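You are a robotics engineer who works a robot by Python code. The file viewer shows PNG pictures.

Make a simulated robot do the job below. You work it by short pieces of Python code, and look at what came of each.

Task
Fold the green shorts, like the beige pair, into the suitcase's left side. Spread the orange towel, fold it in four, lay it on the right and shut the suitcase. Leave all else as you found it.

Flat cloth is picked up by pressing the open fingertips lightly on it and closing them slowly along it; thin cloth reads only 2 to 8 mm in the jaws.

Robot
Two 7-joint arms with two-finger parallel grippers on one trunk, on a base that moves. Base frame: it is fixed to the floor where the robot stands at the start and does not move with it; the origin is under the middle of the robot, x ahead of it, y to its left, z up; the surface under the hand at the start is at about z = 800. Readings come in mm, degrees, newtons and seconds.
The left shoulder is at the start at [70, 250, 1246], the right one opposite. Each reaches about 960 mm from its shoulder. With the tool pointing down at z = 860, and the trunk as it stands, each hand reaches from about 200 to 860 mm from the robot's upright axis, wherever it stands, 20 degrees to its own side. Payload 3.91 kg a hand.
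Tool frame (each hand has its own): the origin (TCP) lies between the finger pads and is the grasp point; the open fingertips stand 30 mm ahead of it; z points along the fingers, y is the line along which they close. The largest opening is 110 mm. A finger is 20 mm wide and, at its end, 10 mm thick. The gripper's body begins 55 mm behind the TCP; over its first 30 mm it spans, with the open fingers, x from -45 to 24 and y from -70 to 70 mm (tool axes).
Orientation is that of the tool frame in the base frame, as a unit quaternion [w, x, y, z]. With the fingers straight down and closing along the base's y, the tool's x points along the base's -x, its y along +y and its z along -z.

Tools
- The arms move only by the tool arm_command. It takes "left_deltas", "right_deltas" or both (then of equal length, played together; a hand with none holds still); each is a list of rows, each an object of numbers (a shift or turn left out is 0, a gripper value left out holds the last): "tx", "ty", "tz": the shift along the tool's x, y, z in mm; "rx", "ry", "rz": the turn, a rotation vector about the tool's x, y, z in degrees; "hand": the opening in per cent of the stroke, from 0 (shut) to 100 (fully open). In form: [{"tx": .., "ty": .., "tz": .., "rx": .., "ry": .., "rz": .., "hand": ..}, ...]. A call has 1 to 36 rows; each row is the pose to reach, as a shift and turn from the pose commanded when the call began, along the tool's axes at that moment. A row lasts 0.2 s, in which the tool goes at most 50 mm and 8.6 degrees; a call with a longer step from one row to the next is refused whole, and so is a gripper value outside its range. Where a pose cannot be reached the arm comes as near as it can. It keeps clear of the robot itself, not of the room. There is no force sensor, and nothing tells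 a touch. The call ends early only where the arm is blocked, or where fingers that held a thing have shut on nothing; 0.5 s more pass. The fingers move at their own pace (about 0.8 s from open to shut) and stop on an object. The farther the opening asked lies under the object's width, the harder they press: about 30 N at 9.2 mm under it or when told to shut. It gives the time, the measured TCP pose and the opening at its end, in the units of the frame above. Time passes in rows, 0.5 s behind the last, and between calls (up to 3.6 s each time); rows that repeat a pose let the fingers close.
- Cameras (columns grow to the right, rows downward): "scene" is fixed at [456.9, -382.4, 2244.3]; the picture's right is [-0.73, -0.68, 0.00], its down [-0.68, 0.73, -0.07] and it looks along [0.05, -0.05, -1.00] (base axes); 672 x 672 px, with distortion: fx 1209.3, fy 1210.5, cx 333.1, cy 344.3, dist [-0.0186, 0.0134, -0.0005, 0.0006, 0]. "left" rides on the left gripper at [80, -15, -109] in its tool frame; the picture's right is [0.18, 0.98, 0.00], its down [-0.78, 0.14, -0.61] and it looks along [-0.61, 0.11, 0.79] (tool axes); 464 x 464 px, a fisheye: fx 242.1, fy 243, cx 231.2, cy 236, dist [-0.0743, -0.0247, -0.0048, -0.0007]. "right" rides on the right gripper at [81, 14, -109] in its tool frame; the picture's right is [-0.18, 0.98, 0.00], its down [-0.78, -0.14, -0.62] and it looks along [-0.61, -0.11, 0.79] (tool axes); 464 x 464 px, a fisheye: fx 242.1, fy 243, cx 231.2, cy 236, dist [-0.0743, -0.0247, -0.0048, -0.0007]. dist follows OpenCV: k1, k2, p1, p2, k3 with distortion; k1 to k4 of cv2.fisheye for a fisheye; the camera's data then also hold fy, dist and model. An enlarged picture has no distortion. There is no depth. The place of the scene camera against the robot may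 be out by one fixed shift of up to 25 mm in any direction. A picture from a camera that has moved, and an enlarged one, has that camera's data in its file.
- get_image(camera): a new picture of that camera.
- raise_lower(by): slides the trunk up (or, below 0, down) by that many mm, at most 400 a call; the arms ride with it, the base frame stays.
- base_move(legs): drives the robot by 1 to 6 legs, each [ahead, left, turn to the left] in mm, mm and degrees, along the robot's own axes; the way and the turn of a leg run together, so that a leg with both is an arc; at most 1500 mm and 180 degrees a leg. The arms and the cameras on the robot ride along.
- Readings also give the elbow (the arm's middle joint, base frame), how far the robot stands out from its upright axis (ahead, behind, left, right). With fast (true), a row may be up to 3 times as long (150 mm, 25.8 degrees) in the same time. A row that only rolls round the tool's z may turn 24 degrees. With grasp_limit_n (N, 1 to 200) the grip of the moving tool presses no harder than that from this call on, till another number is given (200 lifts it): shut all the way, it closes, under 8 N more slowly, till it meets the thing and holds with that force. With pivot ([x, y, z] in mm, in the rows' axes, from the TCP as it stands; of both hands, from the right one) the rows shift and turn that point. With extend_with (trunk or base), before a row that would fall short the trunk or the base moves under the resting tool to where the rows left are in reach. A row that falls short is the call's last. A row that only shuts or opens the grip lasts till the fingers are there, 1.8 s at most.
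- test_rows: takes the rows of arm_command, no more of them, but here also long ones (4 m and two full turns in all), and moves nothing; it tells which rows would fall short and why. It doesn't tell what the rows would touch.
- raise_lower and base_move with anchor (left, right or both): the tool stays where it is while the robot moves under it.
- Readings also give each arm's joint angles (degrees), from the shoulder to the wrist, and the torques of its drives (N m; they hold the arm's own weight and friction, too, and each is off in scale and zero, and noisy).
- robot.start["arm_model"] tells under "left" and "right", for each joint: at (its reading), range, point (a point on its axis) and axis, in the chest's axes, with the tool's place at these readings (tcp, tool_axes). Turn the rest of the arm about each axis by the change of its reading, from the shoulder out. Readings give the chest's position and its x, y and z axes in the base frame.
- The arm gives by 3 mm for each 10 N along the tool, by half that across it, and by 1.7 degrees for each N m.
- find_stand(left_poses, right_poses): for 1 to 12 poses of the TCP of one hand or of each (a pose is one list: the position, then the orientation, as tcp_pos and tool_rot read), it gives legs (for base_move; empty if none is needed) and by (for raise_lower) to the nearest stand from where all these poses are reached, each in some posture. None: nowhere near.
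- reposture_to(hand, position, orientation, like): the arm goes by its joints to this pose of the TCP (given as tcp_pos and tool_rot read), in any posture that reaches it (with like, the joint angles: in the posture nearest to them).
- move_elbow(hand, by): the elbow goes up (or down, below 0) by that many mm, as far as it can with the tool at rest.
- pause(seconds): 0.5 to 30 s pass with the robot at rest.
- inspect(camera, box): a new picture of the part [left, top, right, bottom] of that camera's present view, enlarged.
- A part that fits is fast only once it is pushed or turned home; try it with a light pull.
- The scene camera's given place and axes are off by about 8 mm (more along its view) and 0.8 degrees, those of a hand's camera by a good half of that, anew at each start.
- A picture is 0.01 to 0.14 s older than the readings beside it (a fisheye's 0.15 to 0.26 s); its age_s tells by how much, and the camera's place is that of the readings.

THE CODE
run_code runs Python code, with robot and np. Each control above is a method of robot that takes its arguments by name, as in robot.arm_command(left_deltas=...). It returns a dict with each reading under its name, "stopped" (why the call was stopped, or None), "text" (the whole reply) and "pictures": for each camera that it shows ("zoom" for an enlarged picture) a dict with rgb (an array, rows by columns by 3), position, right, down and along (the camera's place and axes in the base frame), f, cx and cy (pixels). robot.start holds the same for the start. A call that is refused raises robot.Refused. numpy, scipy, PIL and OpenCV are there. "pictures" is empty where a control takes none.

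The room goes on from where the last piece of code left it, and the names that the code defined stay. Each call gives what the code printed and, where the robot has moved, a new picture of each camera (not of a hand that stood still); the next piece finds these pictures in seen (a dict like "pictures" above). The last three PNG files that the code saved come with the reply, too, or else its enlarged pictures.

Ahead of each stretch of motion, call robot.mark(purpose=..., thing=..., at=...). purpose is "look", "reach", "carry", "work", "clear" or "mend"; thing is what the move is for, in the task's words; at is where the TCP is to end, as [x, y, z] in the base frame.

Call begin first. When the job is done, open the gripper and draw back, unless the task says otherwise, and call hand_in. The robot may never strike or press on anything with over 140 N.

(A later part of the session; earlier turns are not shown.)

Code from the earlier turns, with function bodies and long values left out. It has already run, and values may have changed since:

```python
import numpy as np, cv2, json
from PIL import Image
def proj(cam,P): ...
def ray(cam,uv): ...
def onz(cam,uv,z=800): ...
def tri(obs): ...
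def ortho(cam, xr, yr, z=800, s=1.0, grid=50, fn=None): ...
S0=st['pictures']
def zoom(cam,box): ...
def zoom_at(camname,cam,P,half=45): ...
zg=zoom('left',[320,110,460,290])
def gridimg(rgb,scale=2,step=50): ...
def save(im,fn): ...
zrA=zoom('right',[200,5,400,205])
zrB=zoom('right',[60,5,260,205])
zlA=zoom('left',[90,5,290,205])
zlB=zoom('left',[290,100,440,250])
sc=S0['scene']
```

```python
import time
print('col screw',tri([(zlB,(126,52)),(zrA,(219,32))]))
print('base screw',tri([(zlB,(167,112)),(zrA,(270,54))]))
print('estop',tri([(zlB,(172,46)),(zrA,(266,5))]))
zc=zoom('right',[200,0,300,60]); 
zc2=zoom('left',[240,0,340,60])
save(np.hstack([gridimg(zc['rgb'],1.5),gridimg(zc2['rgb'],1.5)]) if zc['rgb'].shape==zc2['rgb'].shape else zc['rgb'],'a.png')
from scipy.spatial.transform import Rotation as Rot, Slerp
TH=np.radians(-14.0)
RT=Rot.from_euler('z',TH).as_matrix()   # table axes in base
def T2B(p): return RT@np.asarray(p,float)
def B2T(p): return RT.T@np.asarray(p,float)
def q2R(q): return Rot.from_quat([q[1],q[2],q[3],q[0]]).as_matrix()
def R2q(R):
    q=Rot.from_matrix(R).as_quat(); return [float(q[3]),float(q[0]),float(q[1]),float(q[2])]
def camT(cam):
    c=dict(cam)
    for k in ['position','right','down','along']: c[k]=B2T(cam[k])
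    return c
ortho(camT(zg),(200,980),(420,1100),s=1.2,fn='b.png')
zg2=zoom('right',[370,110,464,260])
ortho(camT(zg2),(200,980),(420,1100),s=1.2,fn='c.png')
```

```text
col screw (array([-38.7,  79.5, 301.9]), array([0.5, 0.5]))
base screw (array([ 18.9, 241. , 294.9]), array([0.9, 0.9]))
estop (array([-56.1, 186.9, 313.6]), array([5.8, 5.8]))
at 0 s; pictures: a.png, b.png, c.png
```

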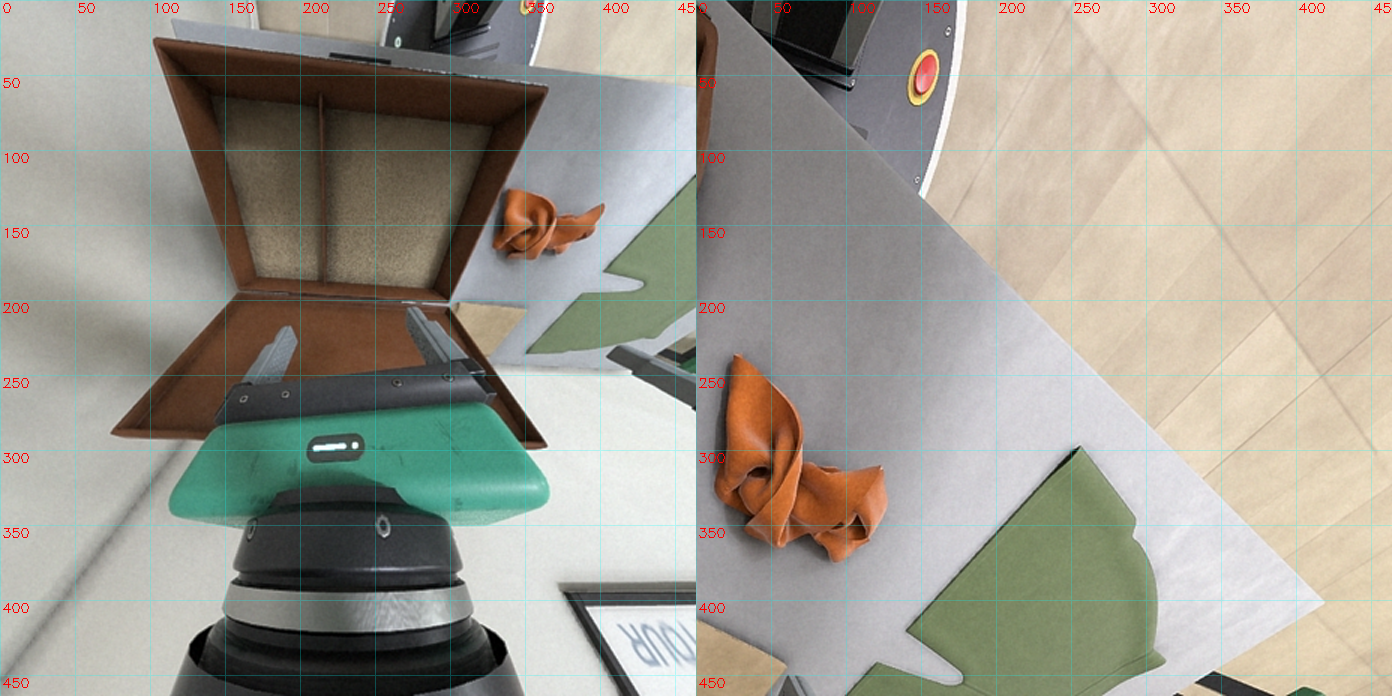

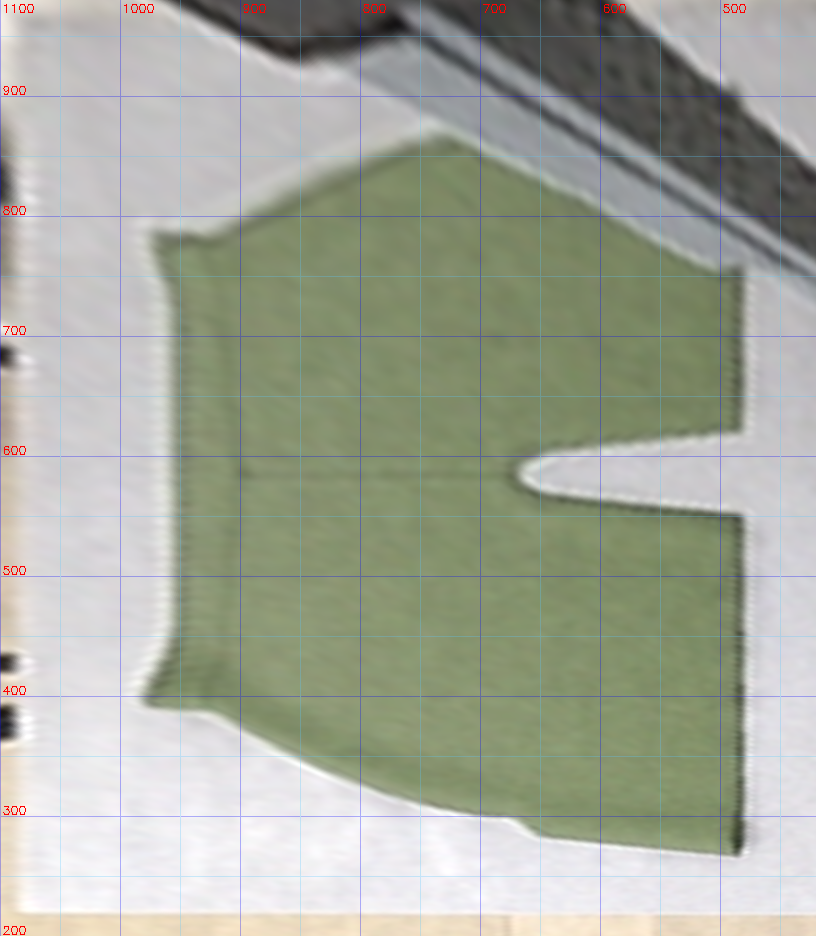

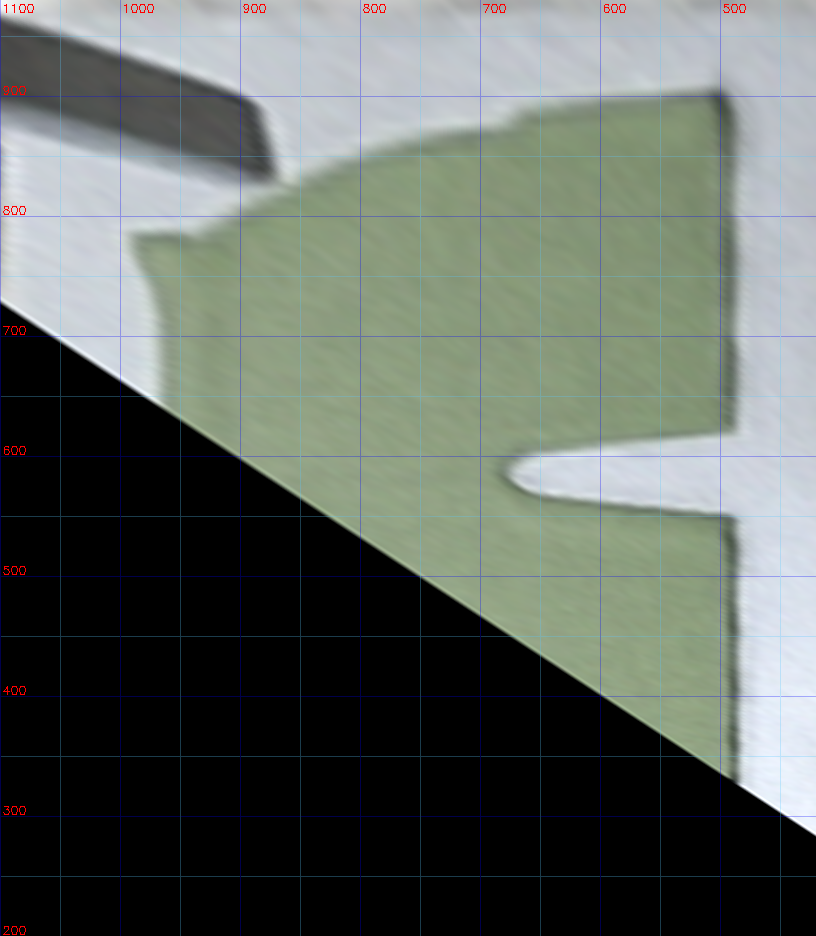

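```python
last={'r':robot.start}
cmd={}
def meas(h,r=None):
    r=r or last['r']
    return B2T(r[h+'_tcp_pos']), RT.T@q2R(r[h+'_tool_rot'])
def sync(hands=('left','right')):
    for h in hands: cmd[h]=meas(h)
def baseT(r=None):
    r=r or last['r']; x,y,hd=r['robot x, y, heading']; p=B2T([x,y,0]); return p[0],p[1],hd-np.degrees(TH)
def report(r=None):
    r=r or last['r']
    print('t',r['time'],'stopped:',r['stopped'],'base',np.round(baseT(r),1),'chest z',r['chest position'][2])
    for h in ('left','right'):
        p,R=meas(h,r)
        s=''
        if h in cmd: s=' d=%s da=%.1f'%((p-cmd[h][0]).round(1),np.degrees(Rot.from_matrix(R@cmd[h][1].T).magnitude()))
        print(' ',h,p.round(1),'z',R[:,2].round(2),'y',R[:,1].round(2),'w',r[h+'_gripper_width'],s)
        print('     q',r[h+'_joint angles'],'tq',r[h+'_joint torques'],'elbow',B2T(r[h+'_elbow']).round(0))
def mark(purpose,thing,atT):
    robot.mark(purpose=purpose,thing=thing,at=[float(round(x,1)) for x in T2B(atT)])
def leg_to(u,v,hd=0.0):
    u0,v0,h0=baseT(); th=np.radians(hd-h0)
    d=Rot.from_euler('z',-np.radians(h0)-th/2).apply([u-u0,v-v0,0])/np.sinc(th/2/np.pi)
    return [float(round(d[0],1)),float(round(d[1],1)),float(round(hd-h0,2))]
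def drive(u,v,hd=0.0,**kw):
    leg=leg_to(u,v,hd); print('leg',leg)
    r=robot.base_move(legs=[leg],**kw); last['r']=r; sync(); report(); return r
sync()
mark('reach','green shorts',[658,623,1249])
r=drive(100,710,0)
print(r['text'])
```

```text
leg [181.7, 696.4, -14.0]
t 4.4 stopped: None base [ 9.660e+01  7.195e+02 -1.000e-01] chest z 1246.2
  left [ 659.   627.  1249.7] z [-0. -0. -1.] y [-0.  1. -0.] w 109.9  d=[0. 0. 0.] da=0.0
     q [109.9, 4.6, -87.3, 78.0, -71.3, 97.9, -104.6] tq [23.81, 1.18, 9.13, -3.61, 0.14, -0.08, -0.04] elbow [ 544.  979. 1384.]
  right [ 550.4  239.7 1273.5] z [ 0. -0. -1.] y [ 0.  1. -0.] w 109.9  d=[0. 0. 0.] da=0.0
     q [-6.3, 115.0, 21.8, 106.7, -62.2, 95.6, -155.8] tq [11.2, 14.87, 5.9, -3.86, -0.1, -0.11, 0.03] elbow [ 203.  107. 1419.]
time: 4.4
left_tcp_pos: [791.1, 449.0, 1249.7]
left_tool_rot: [-0.002, 0.121, 0.993, -0.001]
left_gripper_width: 109.9
left_joint angles: [109.9, 4.6, -87.3, 78.0, -71.3, 97.9, -104.6]
left_joint torques: [23.81, 1.18, 9.13, -3.61, 0.14, -0.08, -0.04]
left_elbow: [764.2, 818.0, 1384.0]
right_tcp_pos: [592.0, 99.4, 1273.5]
right_tool_rot: [0.001, 0.122, 0.993, -0.002]
right_gripper_width: 109.9
right_joint angles: [-6.3, 115.0, 21.8, 106.7, -62.2, 95.6, -155.8]
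right_joint torques: [11.2, 14.87, 5.9, -3.86, -0.1, -0.11, 0.03]
right_elbow: [223.0, 54.9, 1418.8]
trunk travel left (down, up): [-681.0, 259.0]
robot x, y, heading: [267.8, 674.8, -14.1]
stands out: [610.0, 290.0, 320.0, 700.0]
chest position: [271.2, 669.7, 1246.2]
chest axes: [[0.9695, -0.2449, -0.0035], [0.245, 0.9695, 0.0014], [0.0031, -0.0022, 1.0]]
at 4 s; pictures: scene, right, left
```

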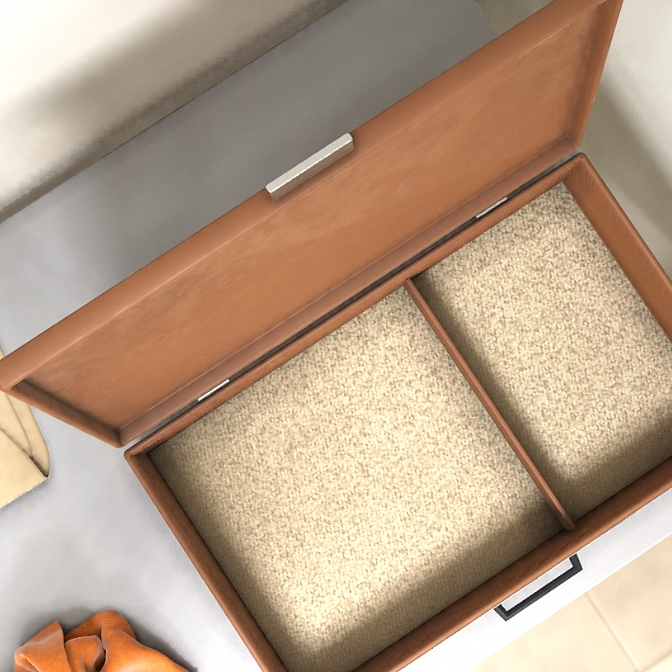

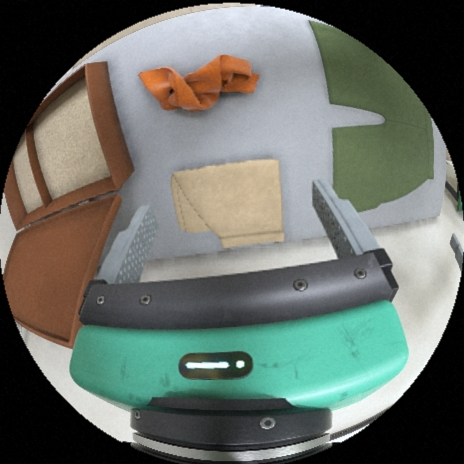

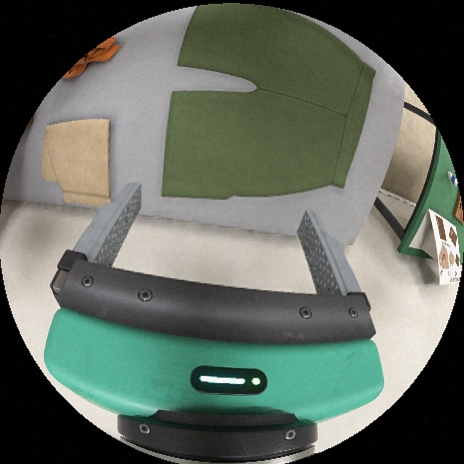

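```python
def mosaic(camname,ur,vr,z=800,s=1.0,tile=70,fn=None,grid=50,keep=None):
    base=robot.get_image(camera=camname)['pictures'][camname]; bT=camT(base)
    xs=np.arange(ur[1],ur[0],-1/s); ys=np.arange(vr[1],vr[0],-1/s)
    X,Y=np.meshgrid(xs,ys,indexing='ij'); P=np.stack([X,Y,np.full_like(X,z)],-1)
    uv=proj(bT,P).astype(np.float32); n=base['rgb'].shape[0]
    out=cv2.remap(base['rgb'],uv[...,0],uv[...,1],cv2.INTER_CUBIC)
    ok=(uv[...,0]>=0)&(uv[...,0]<n)&(uv[...,1]>=0)&(uv[...,1]<n)
    u0,v0=uv[ok].min(0); u1,v1=uv[ok].max(0)
    nu=max(1,int(np.ceil((u1-u0)/tile))); nv=max(1,int(np.ceil((v1-v0)/tile)))
    us=np.linspace(u0,u1+1e-3,nu+1); vs=np.linspace(v0,v1+1e-3,nv+1)
    for i in range(nu):
        for j in range(nv):
            m=ok&(uv[...,0]>=us[i])&(uv[...,0]<us[i+1])&(uv[...,1]>=vs[j])&(uv[...,1]<vs[j+1])
            if m.sum()<20: continue
            a=uv[m].min(0); b=uv[m].max(0); c=(a+b)/2; hf=max((b-a).max()/2+4,20)
            box=[max(0,c[0]-hf),max(0,c[1]-hf),min(n,c[0]+hf),min(n,c[1]+hf)]
            try: zc=camT(zoom(camname,box))
            except Exception as e: print('zoom refused',box,e); continue
            if keep is not None: keep.append(zc)
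            w=proj(zc,P).astype(np.float32); hh,ww=zc['rgb'].shape[:2]
            mm=m&(w[...,0]>=0)&(w[...,0]<ww-1)&(w[...,1]>=0)&(w[...,1]<hh-1)
            im=cv2.remap(zc['rgb'],w[...,0],w[...,1],cv2.INTER_CUBIC); out[mm]=im[mm]
    out=addgrid(out,ur,vr,s,grid)
    if fn: save(out,fn)
    return out
def addgrid(im,xr,yr,s,grid=50):
    im=np.ascontiguousarray(im)
    if not grid: return im
    ov=im.copy()
    for x in range(int(np.ceil(xr[0]/grid))*grid,int(xr[1])+1,grid):
        r=int(round((xr[1]-x)*s)); cv2.line(ov,(0,r),(im.shape[1],r),(0,0,255) if x%(2*grid)==0 else (90,200,255),1)
    for y in range(int(np.ceil(yr[0]/grid))*grid,int(yr[1])+1,grid):
        c=int(round((yr[1]-y)*s)); cv2.line(ov,(c,0),(c,im.shape[0]),(0,0,255) if y%(2*grid)==0 else (90,200,255),1)
    im=cv2.addWeighted(ov,0.25,im,0.75,0)
    for x in range(int(np.ceil(xr[0]/grid))*grid,int(xr[1])+1,grid):
        if x%(2*grid)==0: cv2.putText(im,str(x),(2,int((xr[1]-x)*s)-2),cv2.FONT_HERSHEY_SIMPLEX,0.42,(255,0,0),1)
    for y in range(int(np.ceil(yr[0]/grid))*grid,int(yr[1])+1,grid):
        if y%(2*grid)==0: cv2.putText(im,str(y),(int((yr[1]-y)*s)+2,12),cv2.FONT_HERSHEY_SIMPLEX,0.42,(255,0,0),1)
    return im
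t0=time.time()
mosaic('left',(240,960),(430,1030),z=805,s=1.4,tile=100,fn='a.png')
mosaic('right',(640,1000),(20,400),z=815,s=2.2,tile=130,fn='b.png')
mosaic('right',(320,620),(-10,330),z=830,s=2.8,tile=130,fn='c.png')
print(time.time()-t0)
```

```text
9.903143405914307
at 4 s; pictures: a.png, b.png, c.png
```

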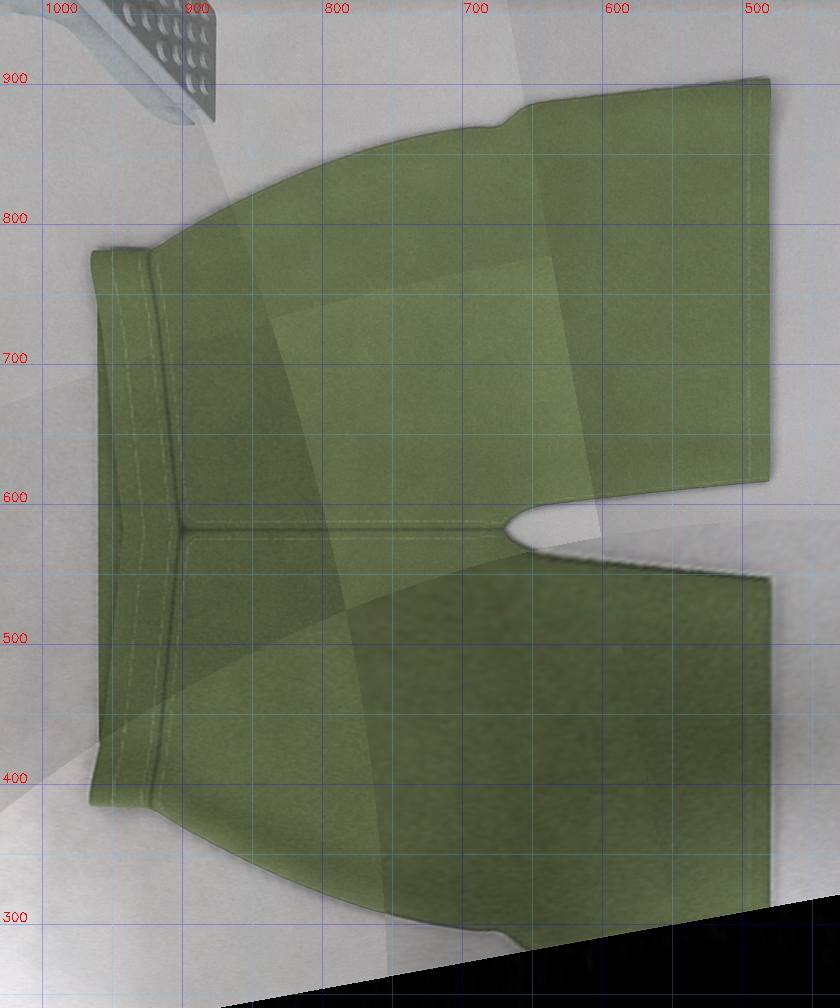

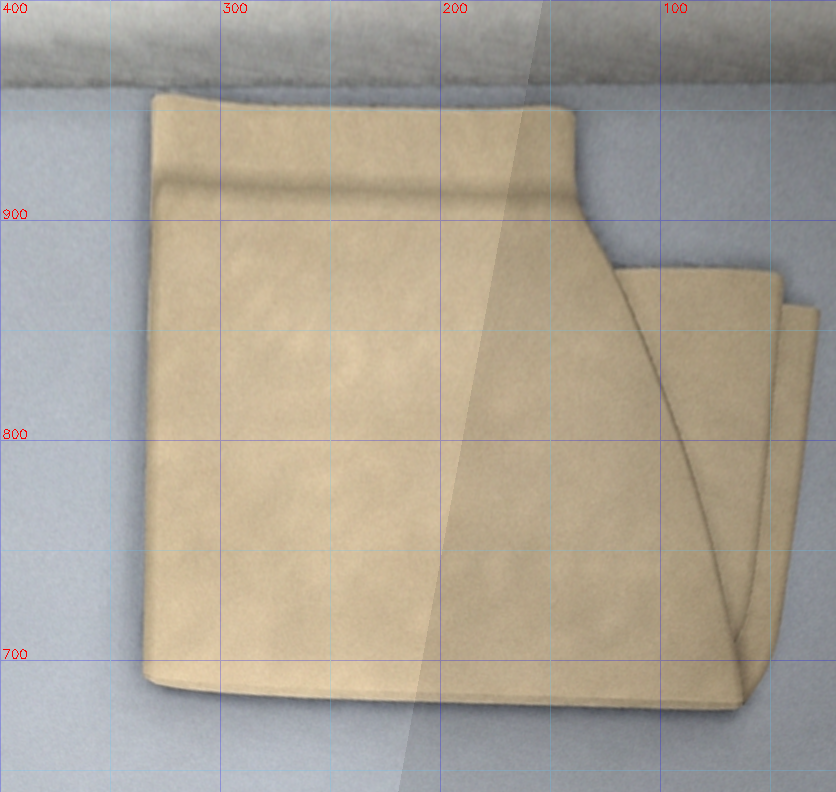

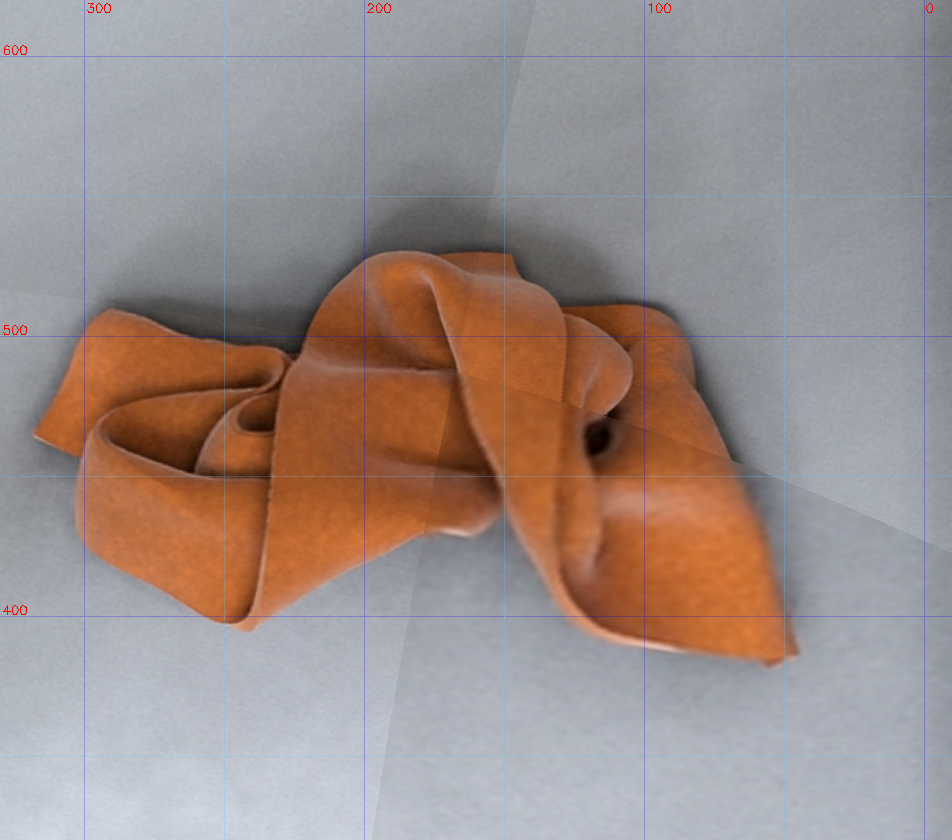

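```python
R0=np.array([[-1,0,0],[0,1,0],[0,0,-1.]])
def ori(yaw=0,fwd=0,lft=0):
    # yaw about vertical, then lean the fingers forward (+u) and to the left (+v), table axes
    L=Rot.from_rotvec(np.radians([lft,-fwd,0])).as_matrix()
    return L@Rot.from_euler('z',yaw,degrees=True).as_matrix()@R0
def to_rows(h,poses,start=None):
    p0,Rs=start or cmd[h]; rows=[]
    for p,R,g in poses:
        t=Rs.T@(np.asarray(p,float)-p0); rv=np.degrees(Rot.from_matrix(Rs.T@R).as_rotvec())
        d=dict(tx=t[0],ty=t[1],tz=t[2],rx=rv[0],ry=rv[1],rz=rv[2]); d={k:float(round(x,2)) for k,x in d.items()}
        if g is not None: d['hand']=float(round(np.clip(g/110*100,0,100),1))
        rows.append(d)
    return rows
def test(left=None,right=None):
    kw={}
    if left: kw['left_deltas']=to_rows('left',left)
    if right: kw['right_deltas']=to_rows('right',right)
    r=robot.test_rows(**kw); print(r['text']); return r
# own arm model
AM=robot.start['arm_model']
def fk(h,q):
    m=AM[h]; R=np.eye(3); t=np.zeros(3); pts=[];axs=[]
    for i in range(7):
        a=np.array(m['axis'][i]); a=a/np.linalg.norm(a); p=np.array(m['point'][i])
        pts.append(R@p+t); axs.append(R@a)
        Ri=Rot.from_rotvec(a*np.radians(q[i]-m['at'][i])).as_matrix()
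        t=t+R@(p-Ri@p); R=R@Ri
    return R@np.array(m['tcp'])+t, R@np.array(m['tool_axes']).T, np.array(pts), np.array(axs)
def chestT(r=None):
    r=r or last['r']; return B2T(r['chest position']), RT.T@np.array(r['chest axes']).T
def fkT(h,q,ch=None):
    c,Rc=ch or chestT(); p,R,pts,ax=fk(h,q); return c+Rc@p,Rc@R,c+pts@Rc.T,ax@Rc.T
def ik(h,p,R,q0,ch=None,it=60):
    q=np.array(q0,float); rg=np.array(AM[h]['range'])
    for k in range(it):
        pp,RR,pts,ax=fkT(h,q,ch)
        e=np.r_[(np.asarray(p)-pp)/300,Rot.from_matrix(R@RR.T).as_rotvec()]
        J=np.vstack([np.cross(ax,pp-pts).T/300,ax.T])
        mid=rg.mean(1); w=1/(1+8*(np.abs(q-mid)/((rg[:,1]-rg[:,0])/2))**8)
        dq=w*(J.T@np.linalg.solve((J*w)@J.T+1e-4*np.eye(6),e))
        dq=np.degrees(dq); m=np.abs(dq).max()
        if m>10: dq*=10/m
        q=np.clip(q+dq,rg[:,0],rg[:,1])
        if np.linalg.norm(e)<1e-3: break
    return q,np.linalg.norm(e[:3])*300,np.degrees(np.linalg.norm(e[3:]))
def sim(h,poses,q0=None,ch=None,every=4):
    q=q0 if q0 is not None else last['r'][h+'_joint angles']
    for i,(p,R,g) in enumerate(poses):
        q,ep,er=ik(h,p,R,q,ch)
        if i%every==every-1 or i==len(poses)-1 or ep>2: print(h,i,np.round(p),q.round(0),'err %.1f %.1f'%(ep,er),'elbow',fkT(h,q,ch)[2][3].round(0))
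    return q
for h in ('left','right'):
    print(fkT(h,last['r'][h+'_joint angles'])[0].round(1),meas(h)[0].round(1))
for yl in (90,-90):
    print('yaw',yl)
    test(left=[([765,940,900],ori(yl),None),([765,940,830],ori(yl),None)])
    test(right=[([888,503,900],ori(yl),None),([888,503,830],ori(yl),None)])
```

```text
[ 654.3  629.3 1252. ] [ 659.   627.  1249.7]
[ 546.   242.  1276.7] [ 550.4  239.7 1273.5]
yaw 90
every row is in reach
right hand would fall short: row 1, 2 (row 1: joint 1, 7 at its end (1 is at the shoulder); short by 379.0 mm and 61.0 degrees; another posture of the arm reaches the last pose; with extend_with the robot looks for a place from which the rows are in reach)
yaw -90
left hand would fall short: row 1, 2 (row 1: joint 7 at its end (1 is at the shoulder); short by 185.0 mm and 36.0 degrees; another posture of the arm reaches the last pose; with extend_with the robot looks for a place from which the rows are in reach)
right hand would fall short: row 1, 2 (row 1: joint 1, 2 at its end (1 is at the shoulder); short by 182.0 mm and 28.0 degrees; another posture of the arm reaches the last pose; with extend_with the robot looks for a place from which the rows are in reach)
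at 4 s; pictures: scene
```

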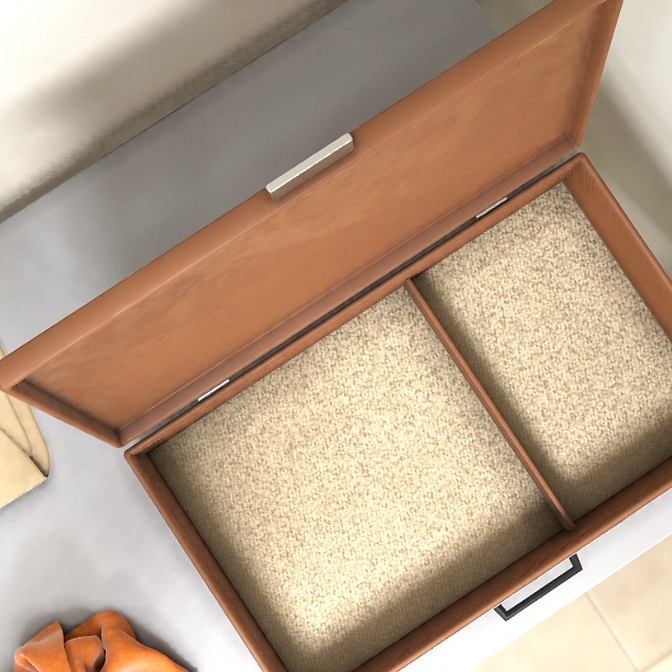

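```python
rng=np.random.default_rng(0)
def iksols(h,p,R,ch=None,n=150):
    rg=np.array(AM[h]['range']); out=[]
    for i in range(n):
        q0=rng.uniform(rg[:,0]*0.9,rg[:,1]*0.9)
        q,ep,er=ik(h,p,R,q0,ch,it=80)
        if ep<1 and er<0.5:
            mg=np.min(np.minimum(q-rg[:,0],rg[:,1]-q))
            if not any(np.abs(q-o[0]).max()<15 for o in out): out.append((q,mg,fkT(h,q,ch)[2][3]))
    out.sort(key=lambda o:-o[1]); return out
for h,p in (('right',[885,503,830]),('left',[765,940,830])):
    for yw in (90,-90):
        print(h,yw)
        for q,mg,e in iksols(h,p,ori(yw),n=60)[:6]: print('  ',q.round(0),round(mg),e.round(0))
r=robot.find_stand(left_poses=[list(T2B([765,940,828]))+R2q(RT@ori(90))],right_poses=[list(T2B([888,503,828]))+R2q(RT@ori(90))]); print(r['text'])
```

```text
right 90
   [  79.   10. -116.   30.  110.  -67.  -72.] 28 [ 554.  415. 1160.]
   [ 71.  11. -83.  30.  77. -75. -71.] 28 [ 541.  408. 1118.]
   [ 64.   8. -52.  30.  49. -82. -75.] 28 [ 528.  424. 1082.]
   [  63.    8.  -50.   30. -133.   83.  105.] 28 [ 528.  425. 1080.]
   [ 60.   4. -28.  30.  25. -86. -80.] 27 [ 521.  450. 1062.]
   [ 62. -12.  42.  30. 138.  84.  82.] 11 [ 521.  540. 1075.]
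right -90
   [  78.   10. -115.   30.  108.  -67.  108.] 28 [ 553.  415. 1159.]
   [  77.   11. -107.   30.  -79.   69.  -71.] 28 [ 550.  411. 1149.]
   [ 72.  11. -86.  30. -99.  74. -71.] 28 [ 542.  408. 1123.]
   [  65.    9.  -59.   30. -125.   81.  -74.] 28 [ 531.  418. 1090.]
   [ 60.   3. -25.  30.  23. -87.  99.] 26 [ 520.  453. 1060.]
   [  62.    6.  -40.   30. -142.   85.  -77.] 22 [ 524.  435. 1071.]
left 90
   [  73.   33.  -97.   74. -100.   71.  -46.] 44 [ 500. 1167. 1144.]
   [  75.   33. -100.   74.   82.  -69.  134.] 38 [ 503. 1166. 1152.]
   [ 64.  33. -82.  74.  71. -79. 132.] 36 [ 483. 1166. 1099.]
   [  61.   32.  -76.   74. -113.   82.  -49.] 33 [ 476. 1163. 1081.]
   [  87.   29. -121.   74.  -83.   58.  -46.] 26 [ 526. 1144. 1216.]
   [  51.   28.  -57.   74. -126.   91.  -55.] 24 [ 454. 1141. 1026.]
left -90
   [  75.   33. -101.   74.   83.  -69.  -46.] 46 [ 504. 1165. 1155.]
   [  68.   33.  -88.   74. -105.   75.  133.] 39 [ 490. 1168. 1118.]
   [  56.   31.  -66.   74. -119.   86.  128.] 29 [ 465. 1155. 1054.]
   [ 47.  26. -50.  74.  49. -94. -57.] 21 [ 446. 1128. 1007.]
   [  44.   23.  -42.   74. -138.   98.  119.] 17 [ 437. 1109.  985.]
   [  34.   -3.    0.   74.   -3. -108.  -89.] 7 [407. 946. 926.]
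legs: [[150.0, 0.0, 0.0]]
by: 0.0
at 4 s; pictures: scene
```

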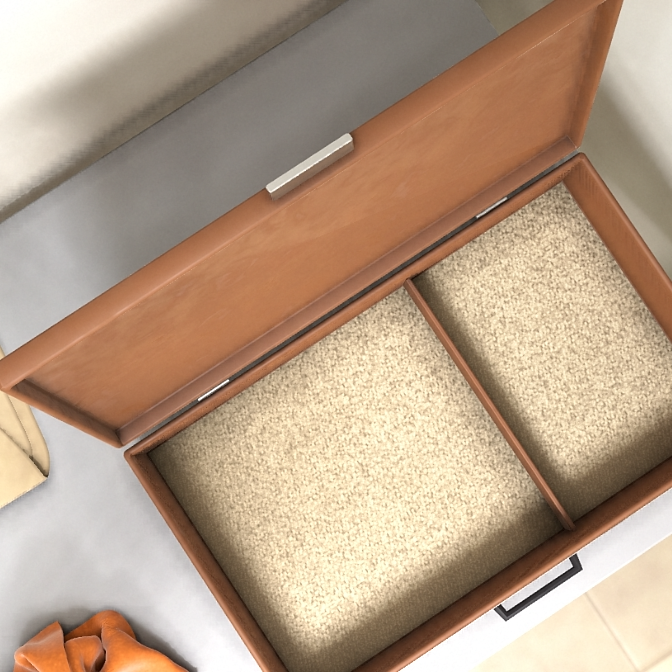

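```python
wl=zoom('left',[300,90,464,300]); wr=zoom('right',[300,90,464,300])
save(np.hstack([gridimg(wl['rgb'],1.6),gridimg(wr['rgb'],1.6)]),'a.png')
save(np.hstack([gridimg(zlA['rgb'],1.6),gridimg(zc['rgb'],1.6)]),'b.png')
w3=zoom('left',[330,170,420,260]); save(gridimg(w3['rgb'],2),'c.png')
```

```text
at 4 s; pictures: a.png, b.png, c.png
```

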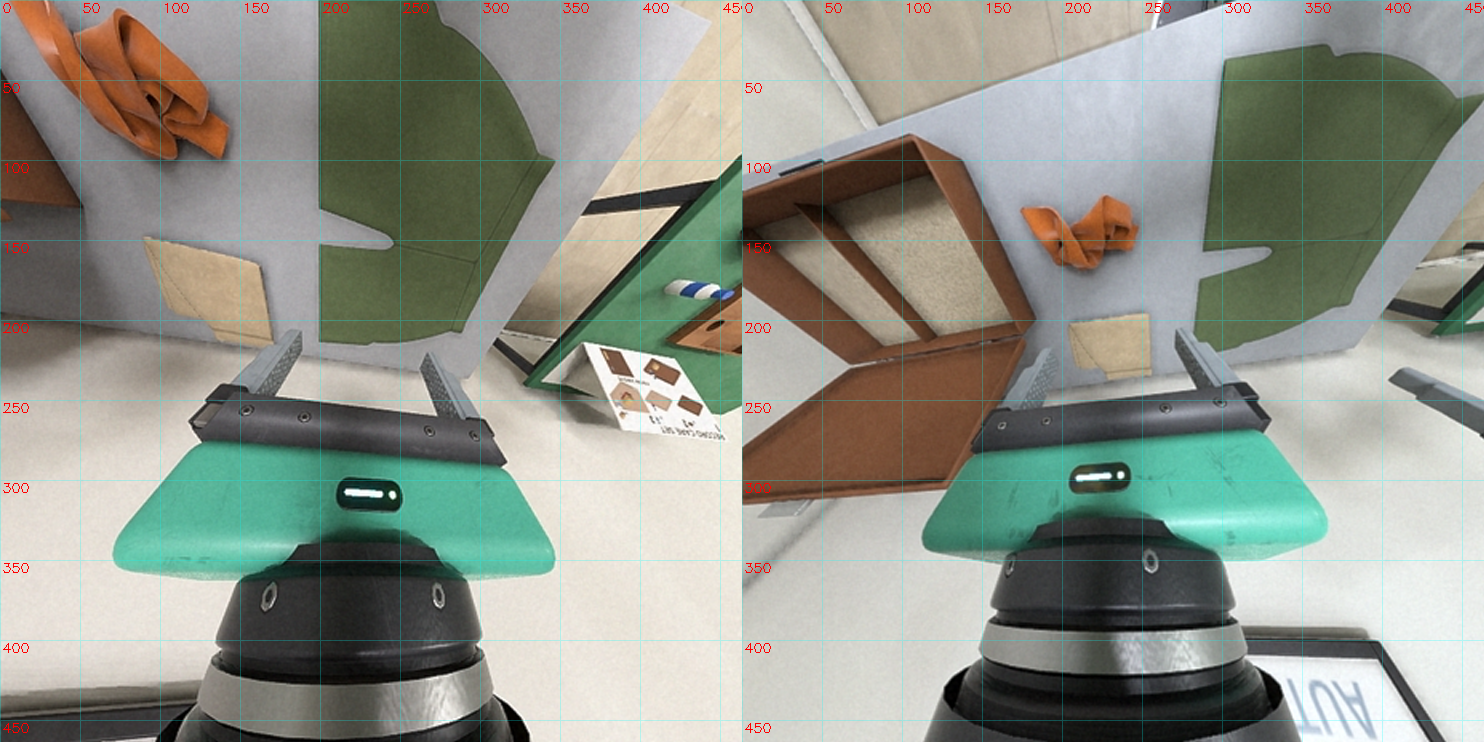

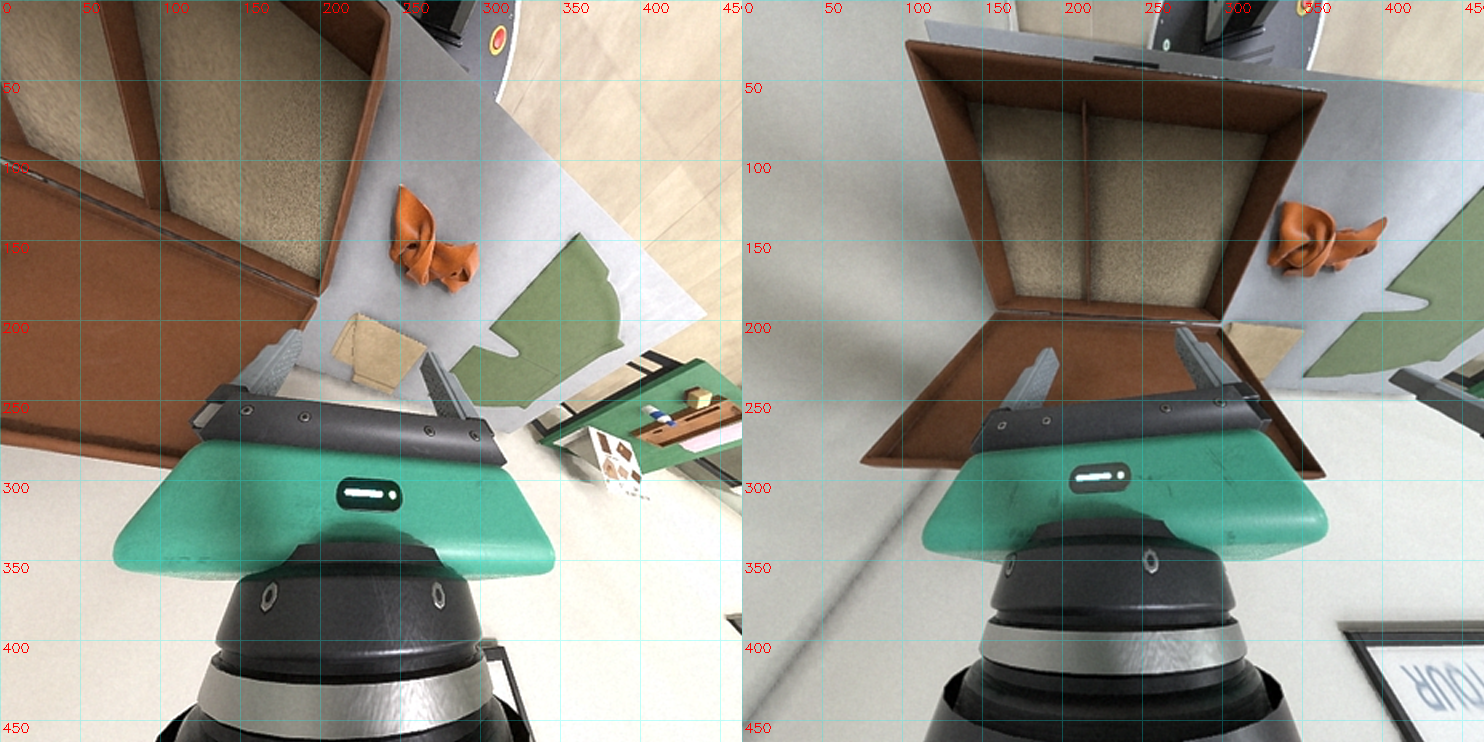

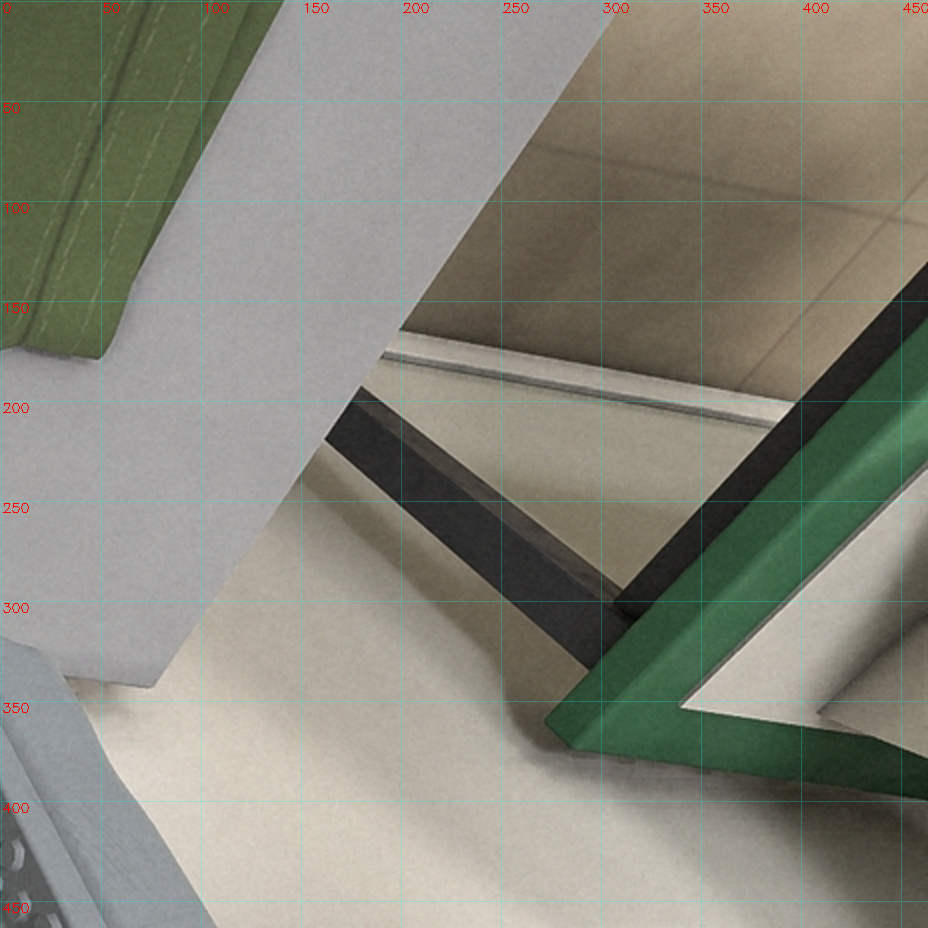

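```python
w3T=camT(w3)
print('floor line',onz(w3T,(200,165),0).round(0),onz(w3T,(395,201),0).round(0))
print('table corner',onz(w3T,(77,343),800).round(0))
print('frame left corner',tri([(camT(zlA),(313,404)),(camT(wr),(400,400))]))
print('side table corner',tri([(w3T,(287,374)),(camT(zlA),(338,277))]))
print('table right wall floor',onz(camT(wr),(84,77),0).round(0),onz(camT(wr),(37,0),0).round(0))
# gripper body corners in the tool frame
c=robot.get_image(camera='right')['pictures']['right']
p,R=meas('right'); cT=camT(wr)
for uv in [(112,338),(365,328),(165,278),(322,268)]:
    d=R.T@ray(cT,uv); o=R.T@(cT['position']-p)
    for x in (24,28): print(uv,(o+d*(x-o[0])/d[0]).round(0))
print('lid top corners',tri([(camT(sc),(1,391)),(camT(zc),(364,298))]))
```

```text
floor line [ 980. 1800.    0.] [ 978. 2316.    0.]
table corner [ 968. 1101.  800.]
frame left corner (array([1024.1,  574.8, 1427.9]), array([1.5, 1.5]))
side table corner (array([ 980.4, 1404.1,  779.1]), array([1., 1.]))
table right wall floor [-144. -790.    0.] [-428. -789.    0.]
(112, 338) [ 24. -49. -99.]
(112, 338) [  28.  -45. -100.]
(365, 328) [ 24.  51. -99.]
(365, 328) [  28.   49. -100.]
(165, 278) [ 24. -38. -72.]
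(165, 278) [ 28. -34. -75.]
(322, 268) [ 24.  52. -76.]
(322, 268) [ 28.  49. -78.]
lid top corners (array([ 708.5,  -58.3, 1286.2]), array([0.9, 0.9]))
at 4 s; pictures: none, as the robot has not moved
```

```python
qr0=np.array(last['r']['right_joint angles'])
for tgt in ([860,503,930],):
    for like in ([80,15,-107,42,-79,69,-71],[90,15,-107,42,-79,69,-71],[70,20,-80,42,-100,75,-71]):
        q1,ep,er=ik('right',tgt,ori(-90),like); print(q1.round(0),ep)
        for s in np.linspace(0,1,11):
            p,R,pts,ax=fkT('right',qr0+(q1-qr0)*s); print('  ',round(s,1),p.round(0),R[:,2].round(2),'elbow',pts[3].round(0),'wrist',pts[5].round(0))
```

```text
[  87.   21. -108.   53.  -80.   73.  -59.] 0.0014728771309195344
   0.0 [ 546.  242. 1277.] [ 0.01 -0.   -1.  ] elbow [ 203.  108. 1420.] wrist [ 545.  243. 1467.]
   0.1 [ 548.  178. 1230.] [ 0.05  0.16 -0.99] elbow [ 179.   83. 1359.] wrist [ 539.  149. 1418.]
   0.2 [ 557.  142. 1163.] [ 0.08  0.3  -0.95] elbow [ 175.   70. 1292.] wrist [ 542.   85. 1344.]
   0.3 [ 578.  139. 1087.] [ 0.08  0.43 -0.9 ] elbow [ 193.   69. 1228.] wrist [ 562.   58. 1258.]
   0.4 [ 610.  168. 1012.] [ 0.06  0.52 -0.85] elbow [ 229.   79. 1174.] wrist [ 600.   69. 1174.]
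   0.5 [650. 222. 951.] [ 0.    0.57 -0.82] elbow [ 281.  101. 1134.] wrist [ 650.  114. 1107.]
   0.6 [692. 292. 907.] [-0.07  0.57 -0.82] elbow [ 342.  134. 1113.] wrist [ 705.  183. 1063.]
   0.7 [732. 364. 882.] [-0.13  0.51 -0.85] elbow [ 405.  175. 1113.] wrist [ 757.  267. 1044.]
   0.8 [771. 427. 876.] [-0.16  0.39 -0.91] elbow [ 463.  224. 1133.] wrist [ 801.  353. 1049.]
   0.9 [812. 473. 891.] [-0.12  0.21 -0.97] elbow [ 511.  280. 1172.] wrist [ 835.  433. 1075.]
   1.0 [860. 503. 930.] [-0. -0. -1.] elbow [ 544.  339. 1223.] wrist [ 860.  503. 1120.]
[  88.   21. -109.   53.  -79.   73.  -59.] 0.000880282201914911
   0.0 [ 546.  242. 1277.] [ 0.01 -0.   -1.  ] elbow [ 203.  108. 1420.] wrist [ 545.  243. 1467.]
   0.1 [ 548.  179. 1230.] [ 0.05  0.16 -0.99] elbow [ 179.   83. 1358.] wrist [ 539.  148. 1417.]
   0.2 [ 557.  143. 1162.] [ 0.08  0.31 -0.95] elbow [ 175.   70. 1292.] wrist [ 542.   84. 1342.]
   0.3 [ 578.  140. 1085.] [ 0.08  0.43 -0.9 ] elbow [ 193.   69. 1228.] wrist [ 562.   58. 1256.]
   0.4 [ 610.  170. 1011.] [ 0.05  0.53 -0.85] elbow [ 230.   79. 1173.] wrist [ 600.   70. 1172.]
   0.5 [650. 225. 949.] [-0.    0.58 -0.82] elbow [ 282.  101. 1134.] wrist [ 651.  116. 1105.]
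   0.6 [692. 295. 906.] [-0.07  0.58 -0.81] elbow [ 343.  134. 1113.] wrist [ 706.  186. 1061.]
   0.7 [732. 367. 881.] [-0.13  0.52 -0.85] elbow [ 406.  176. 1114.] wrist [ 757.  269. 1042.]
   0.8 [770. 429. 876.] [-0.16  0.39 -0.91] elbow [ 465.  225. 1135.] wrist [ 800.  355. 1048.]
   0.9 [812. 475. 890.] [-0.12  0.22 -0.97] elbow [ 512.  280. 1174.] wrist [ 834.  434. 1074.]
   1.0 [860. 503. 930.] [-0. -0. -1.] elbow [ 545.  340. 1226.] wrist [ 860.  503. 1120.]
[  76.   22.  -83.   53. -101.   84.  -59.] 0.004170138782828826
   0.0 [ 546.  242. 1277.] [ 0.01 -0.   -1.  ] elbow [ 203.  108. 1420.] wrist [ 545.  243. 1467.]
   0.1 [ 550.  175. 1239.] [ 0.06  0.11 -0.99] elbow [ 181.   84. 1360.] wrist [ 538.  154. 1427.]
   0.2 [ 558.  131. 1180.] [ 0.1   0.22 -0.97] elbow [ 176.   70. 1295.] wrist [ 540.   89. 1365.]
   0.3 [ 577.  115. 1110.] [ 0.11  0.32 -0.94] elbow [ 191.   68. 1231.] wrist [ 557.   55. 1289.]
   0.4 [ 607.  129. 1038.] [ 0.09  0.4  -0.91] elbow [ 222.   78. 1175.] wrist [ 590.   54. 1212.]
   0.5 [647. 170. 975.] [ 0.04  0.45 -0.89] elbow [ 268.   98. 1130.] wrist [ 638.   85. 1145.]
   0.6 [691. 231. 927.] [-0.01  0.45 -0.89] elbow [ 324.  130. 1101.] wrist [ 694.  144. 1096.]
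   0.7 [737. 302. 898.] [-0.07  0.41 -0.91] elbow [ 383.  170. 1090.] wrist [ 749.  224. 1071.]
   0.8 [780. 376. 889.] [-0.1   0.32 -0.94] elbow [ 442.  219. 1097.] wrist [ 798.  315. 1068.]
   0.9 [820. 444. 900.] [-0.08  0.18 -0.98] elbow [ 493.  273. 1122.] wrist [ 836.  410. 1086.]
   1.0 [860. 503. 930.] [-0. -0. -1.] elbow [ 533.  333. 1161.] wrist [ 860.  503. 1120.]
at 4 s; pictures: none, as the robot has not moved
```

```python
def repost(h,p,R,like):
    q1,ep,er=ik(h,p,R,like)
    r=robot.reposture_to(hand=h,position=[float(x) for x in T2B(p)],orientation=R2q(RT@R),like=[float(x) for x in q1])
    last['r']=r; cmd[h]=(np.array(p,float),R); report(); return r
from scipy.interpolate import CubicSpline, PchipInterpolator
def path(h,vias,n=None,speed=38,rspeed=7.0,ease=True,g0=None,start=None):
    """vias: list of (p,R,g). smooth path from the commanded pose; returns one pose per row"""
    p0,Rs=start or cmd[h]
    g0=last['r'][h+'_gripper_width'] if g0 is None else g0
    Ps=[np.array(p0,float)]+[np.array(v[0],float) for v in vias]; Rr=[Rs]+[v[1] for v in vias]
    gs=[g0]
    for v in vias: gs.append(gs[-1] if v[2] is None else v[2])
    anyg=any(v[2] is not None for v in vias)
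    d=[max(np.linalg.norm(Ps[i+1]-Ps[i])/speed,np.degrees(Rot.from_matrix(Rr[i+1]@Rr[i].T).magnitude())/rspeed,1e-3) for i in range(len(vias))]
    s=np.r_[0,np.cumsum(d)]
    f=PchipInterpolator(s,np.array(Ps)) if len(Ps)>2 else (lambda t:Ps[0]+(Ps[1]-Ps[0])*t/s[-1])
    sl=Slerp(s,Rot.from_matrix(Rr))
    if n is None: n=int(np.ceil(s[-1]))+(2 if ease else 0)
    w=np.ones(n)
    if ease and n>=5: w[0]=0.4;w[1]=0.8;w[-1]=0.35;w[-2]=0.7
    ts=np.minimum(np.cumsum(w)/w.sum()*s[-1],s[-1])
    return [(np.array(f(t)),sl(t).as_matrix(),(float(np.interp(t,s,gs)) if anyg else None)) for t in ts]
def chk(h,poses):
    pp,RR=cmd[h]; m=0;a=0
    for p,R,g in poses:
        m=max(m,np.linalg.norm(np.asarray(p)-pp)); a=max(a,np.degrees(Rot.from_matrix(R@RR.T).magnitude())); pp,RR=np.asarray(p),R
    return round(m,1),round(a,1),len(poses)
def go(left=None,right=None,**kw):
    if left and right:
        n=max(len(left),len(right)); left=left+[left[-1]]*(n-len(left)); right=right+[right[-1]]*(n-len(right))
    if left: kw['left_deltas']=to_rows('left',left); print('L',chk('left',left))
    if right: kw['right_deltas']=to_rows('right',right); print('R',chk('right',right))
    r=robot.arm_command(**kw); last['r']=r
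    if left: cmd['left']=(np.array(left[-1][0],float),left[-1][1])
    if right: cmd['right']=(np.array(right[-1][0],float),right[-1][1])
    report()
    if r['stopped']: print(r['text']); sync()
    return r
mark('reach','green shorts',[820,503,1010])
r=repost('right',[820,503,1010],ori(-90),[88,25,-100,65,-85,78,-55])
L=path('left',[([745,900,1000],ori(80),70),([762,940,880],ori(90),56)])
Rr=path('right',[([870,503,930],ori(-90),70),([884,505,880],ori(-90),56)],n=len(L))
print(chk('left',L),chk('right',Rr))
test(left=L,right=Rr)
```

```text
t 9.6 stopped: None base [ 9.660e+01  7.195e+02 -1.000e-01] chest z 1246.1
  left [ 658.6  626.3 1249.8] z [-0. -0. -1.] y [-0.  1. -0.] w 109.9  d=[-0.3 -0.7  0.1] da=0.0
     q [110.0, 4.5, -87.3, 78.1, -71.2, 98.0, -104.3] tq [23.84, 2.37, 8.72, -3.24, 0.02, -0.03, -0.13] elbow [ 544.  977. 1384.]
  right [ 819.8  502.8 1009.5] z [-0.    0.01 -1.  ] y [ 1. -0. -0.] w 109.9  d=[-0.2 -0.2 -0.5] da=0.4
     q [91.2, 30.1, -99.0, 70.7, -86.1, 82.2, -49.9] tq [29.52, -2.1, 7.23, -0.31, -0.02, -0.16, 0.1] elbow [ 521.  282. 1251.]
(np.float64(38.0), np.float64(6.8), 17) (np.float64(9.9), np.float64(0.0), 17)
every row is in reach
at 10 s; pictures: scene, right
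```

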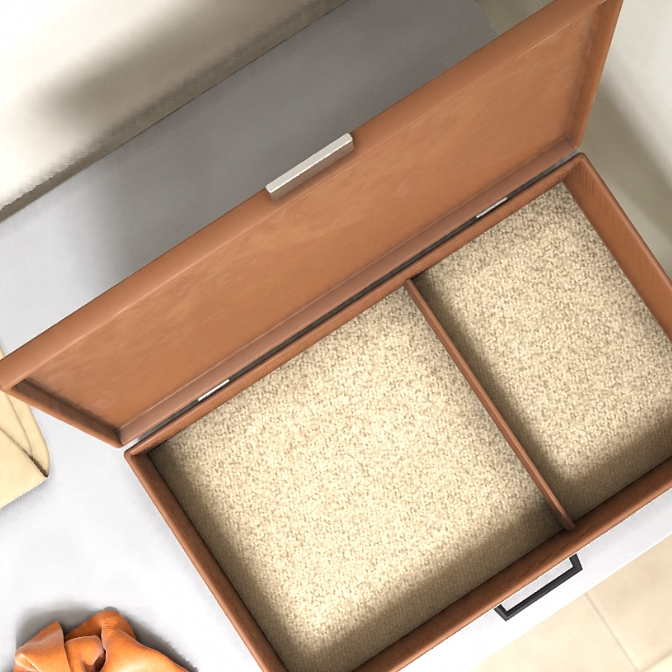

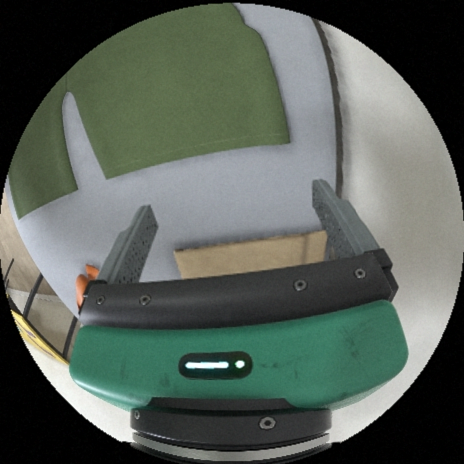

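```python
hR1=camT(zoom('right',[230,90,340,200])); hL1=camT(zoom('left',[290,130,390,230])); hL1b=camT(zoom('left',[130,140,230,240]))
yel=camT(zoom('right',[0,270,110,400]))
mark('reach','green shorts',[762,940,880])
r=go(L,Rr)
hR2=camT(zoom('right',[170,120,330,280])); hL2=camT(zoom('left',[150,120,310,280]))
save(np.hstack([gridimg(hR1['rgb'],1.6),gridimg(hR2['rgb'],1.6)]),'a.png')
save(np.hstack([gridimg(hL1['rgb'],1.6),gridimg(hL2['rgb'],1.6)]),'b.png')
save(np.hstack([gridimg(hL1b['rgb'],1.6),gridimg(yel['rgb'],1.6)]),'c.png')
```

```text
L (np.float64(38.0), np.float64(6.8), 17)
R (np.float64(9.9), np.float64(0.0), 17)
t 14.1 stopped: None base [ 9.660e+01  7.195e+02 -1.000e-01] chest z 1246.0
  left [761.5 940.  881.7] z [-0.  0. -1.] y [-1.  0.  0.] w 57.3  d=[-0.5 -0.   1.7] da=0.3
     q [84.4, 34.8, -107.1, 80.4, -91.4, 69.2, -43.2] tq [24.62, 0.54, 8.64, -0.66, 0.04, -0.01, -0.11] elbow [ 505. 1178. 1207.]
  right [884.  505.  880.2] z [ 0. -0. -1.] y [ 1. -0.  0.] w 57.0  d=[-0.  -0.   0.2] da=0.2
     q [79.7, 16.5, -99.5, 41.5, -87.5, 74.1, -64.6] tq [30.36, -1.96, 4.01, -0.22, -0.05, -0.31, 0.09] elbow [ 548.  370. 1173.]
at 14 s; pictures: scene, right, left, a.png, b.png, c.png
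```

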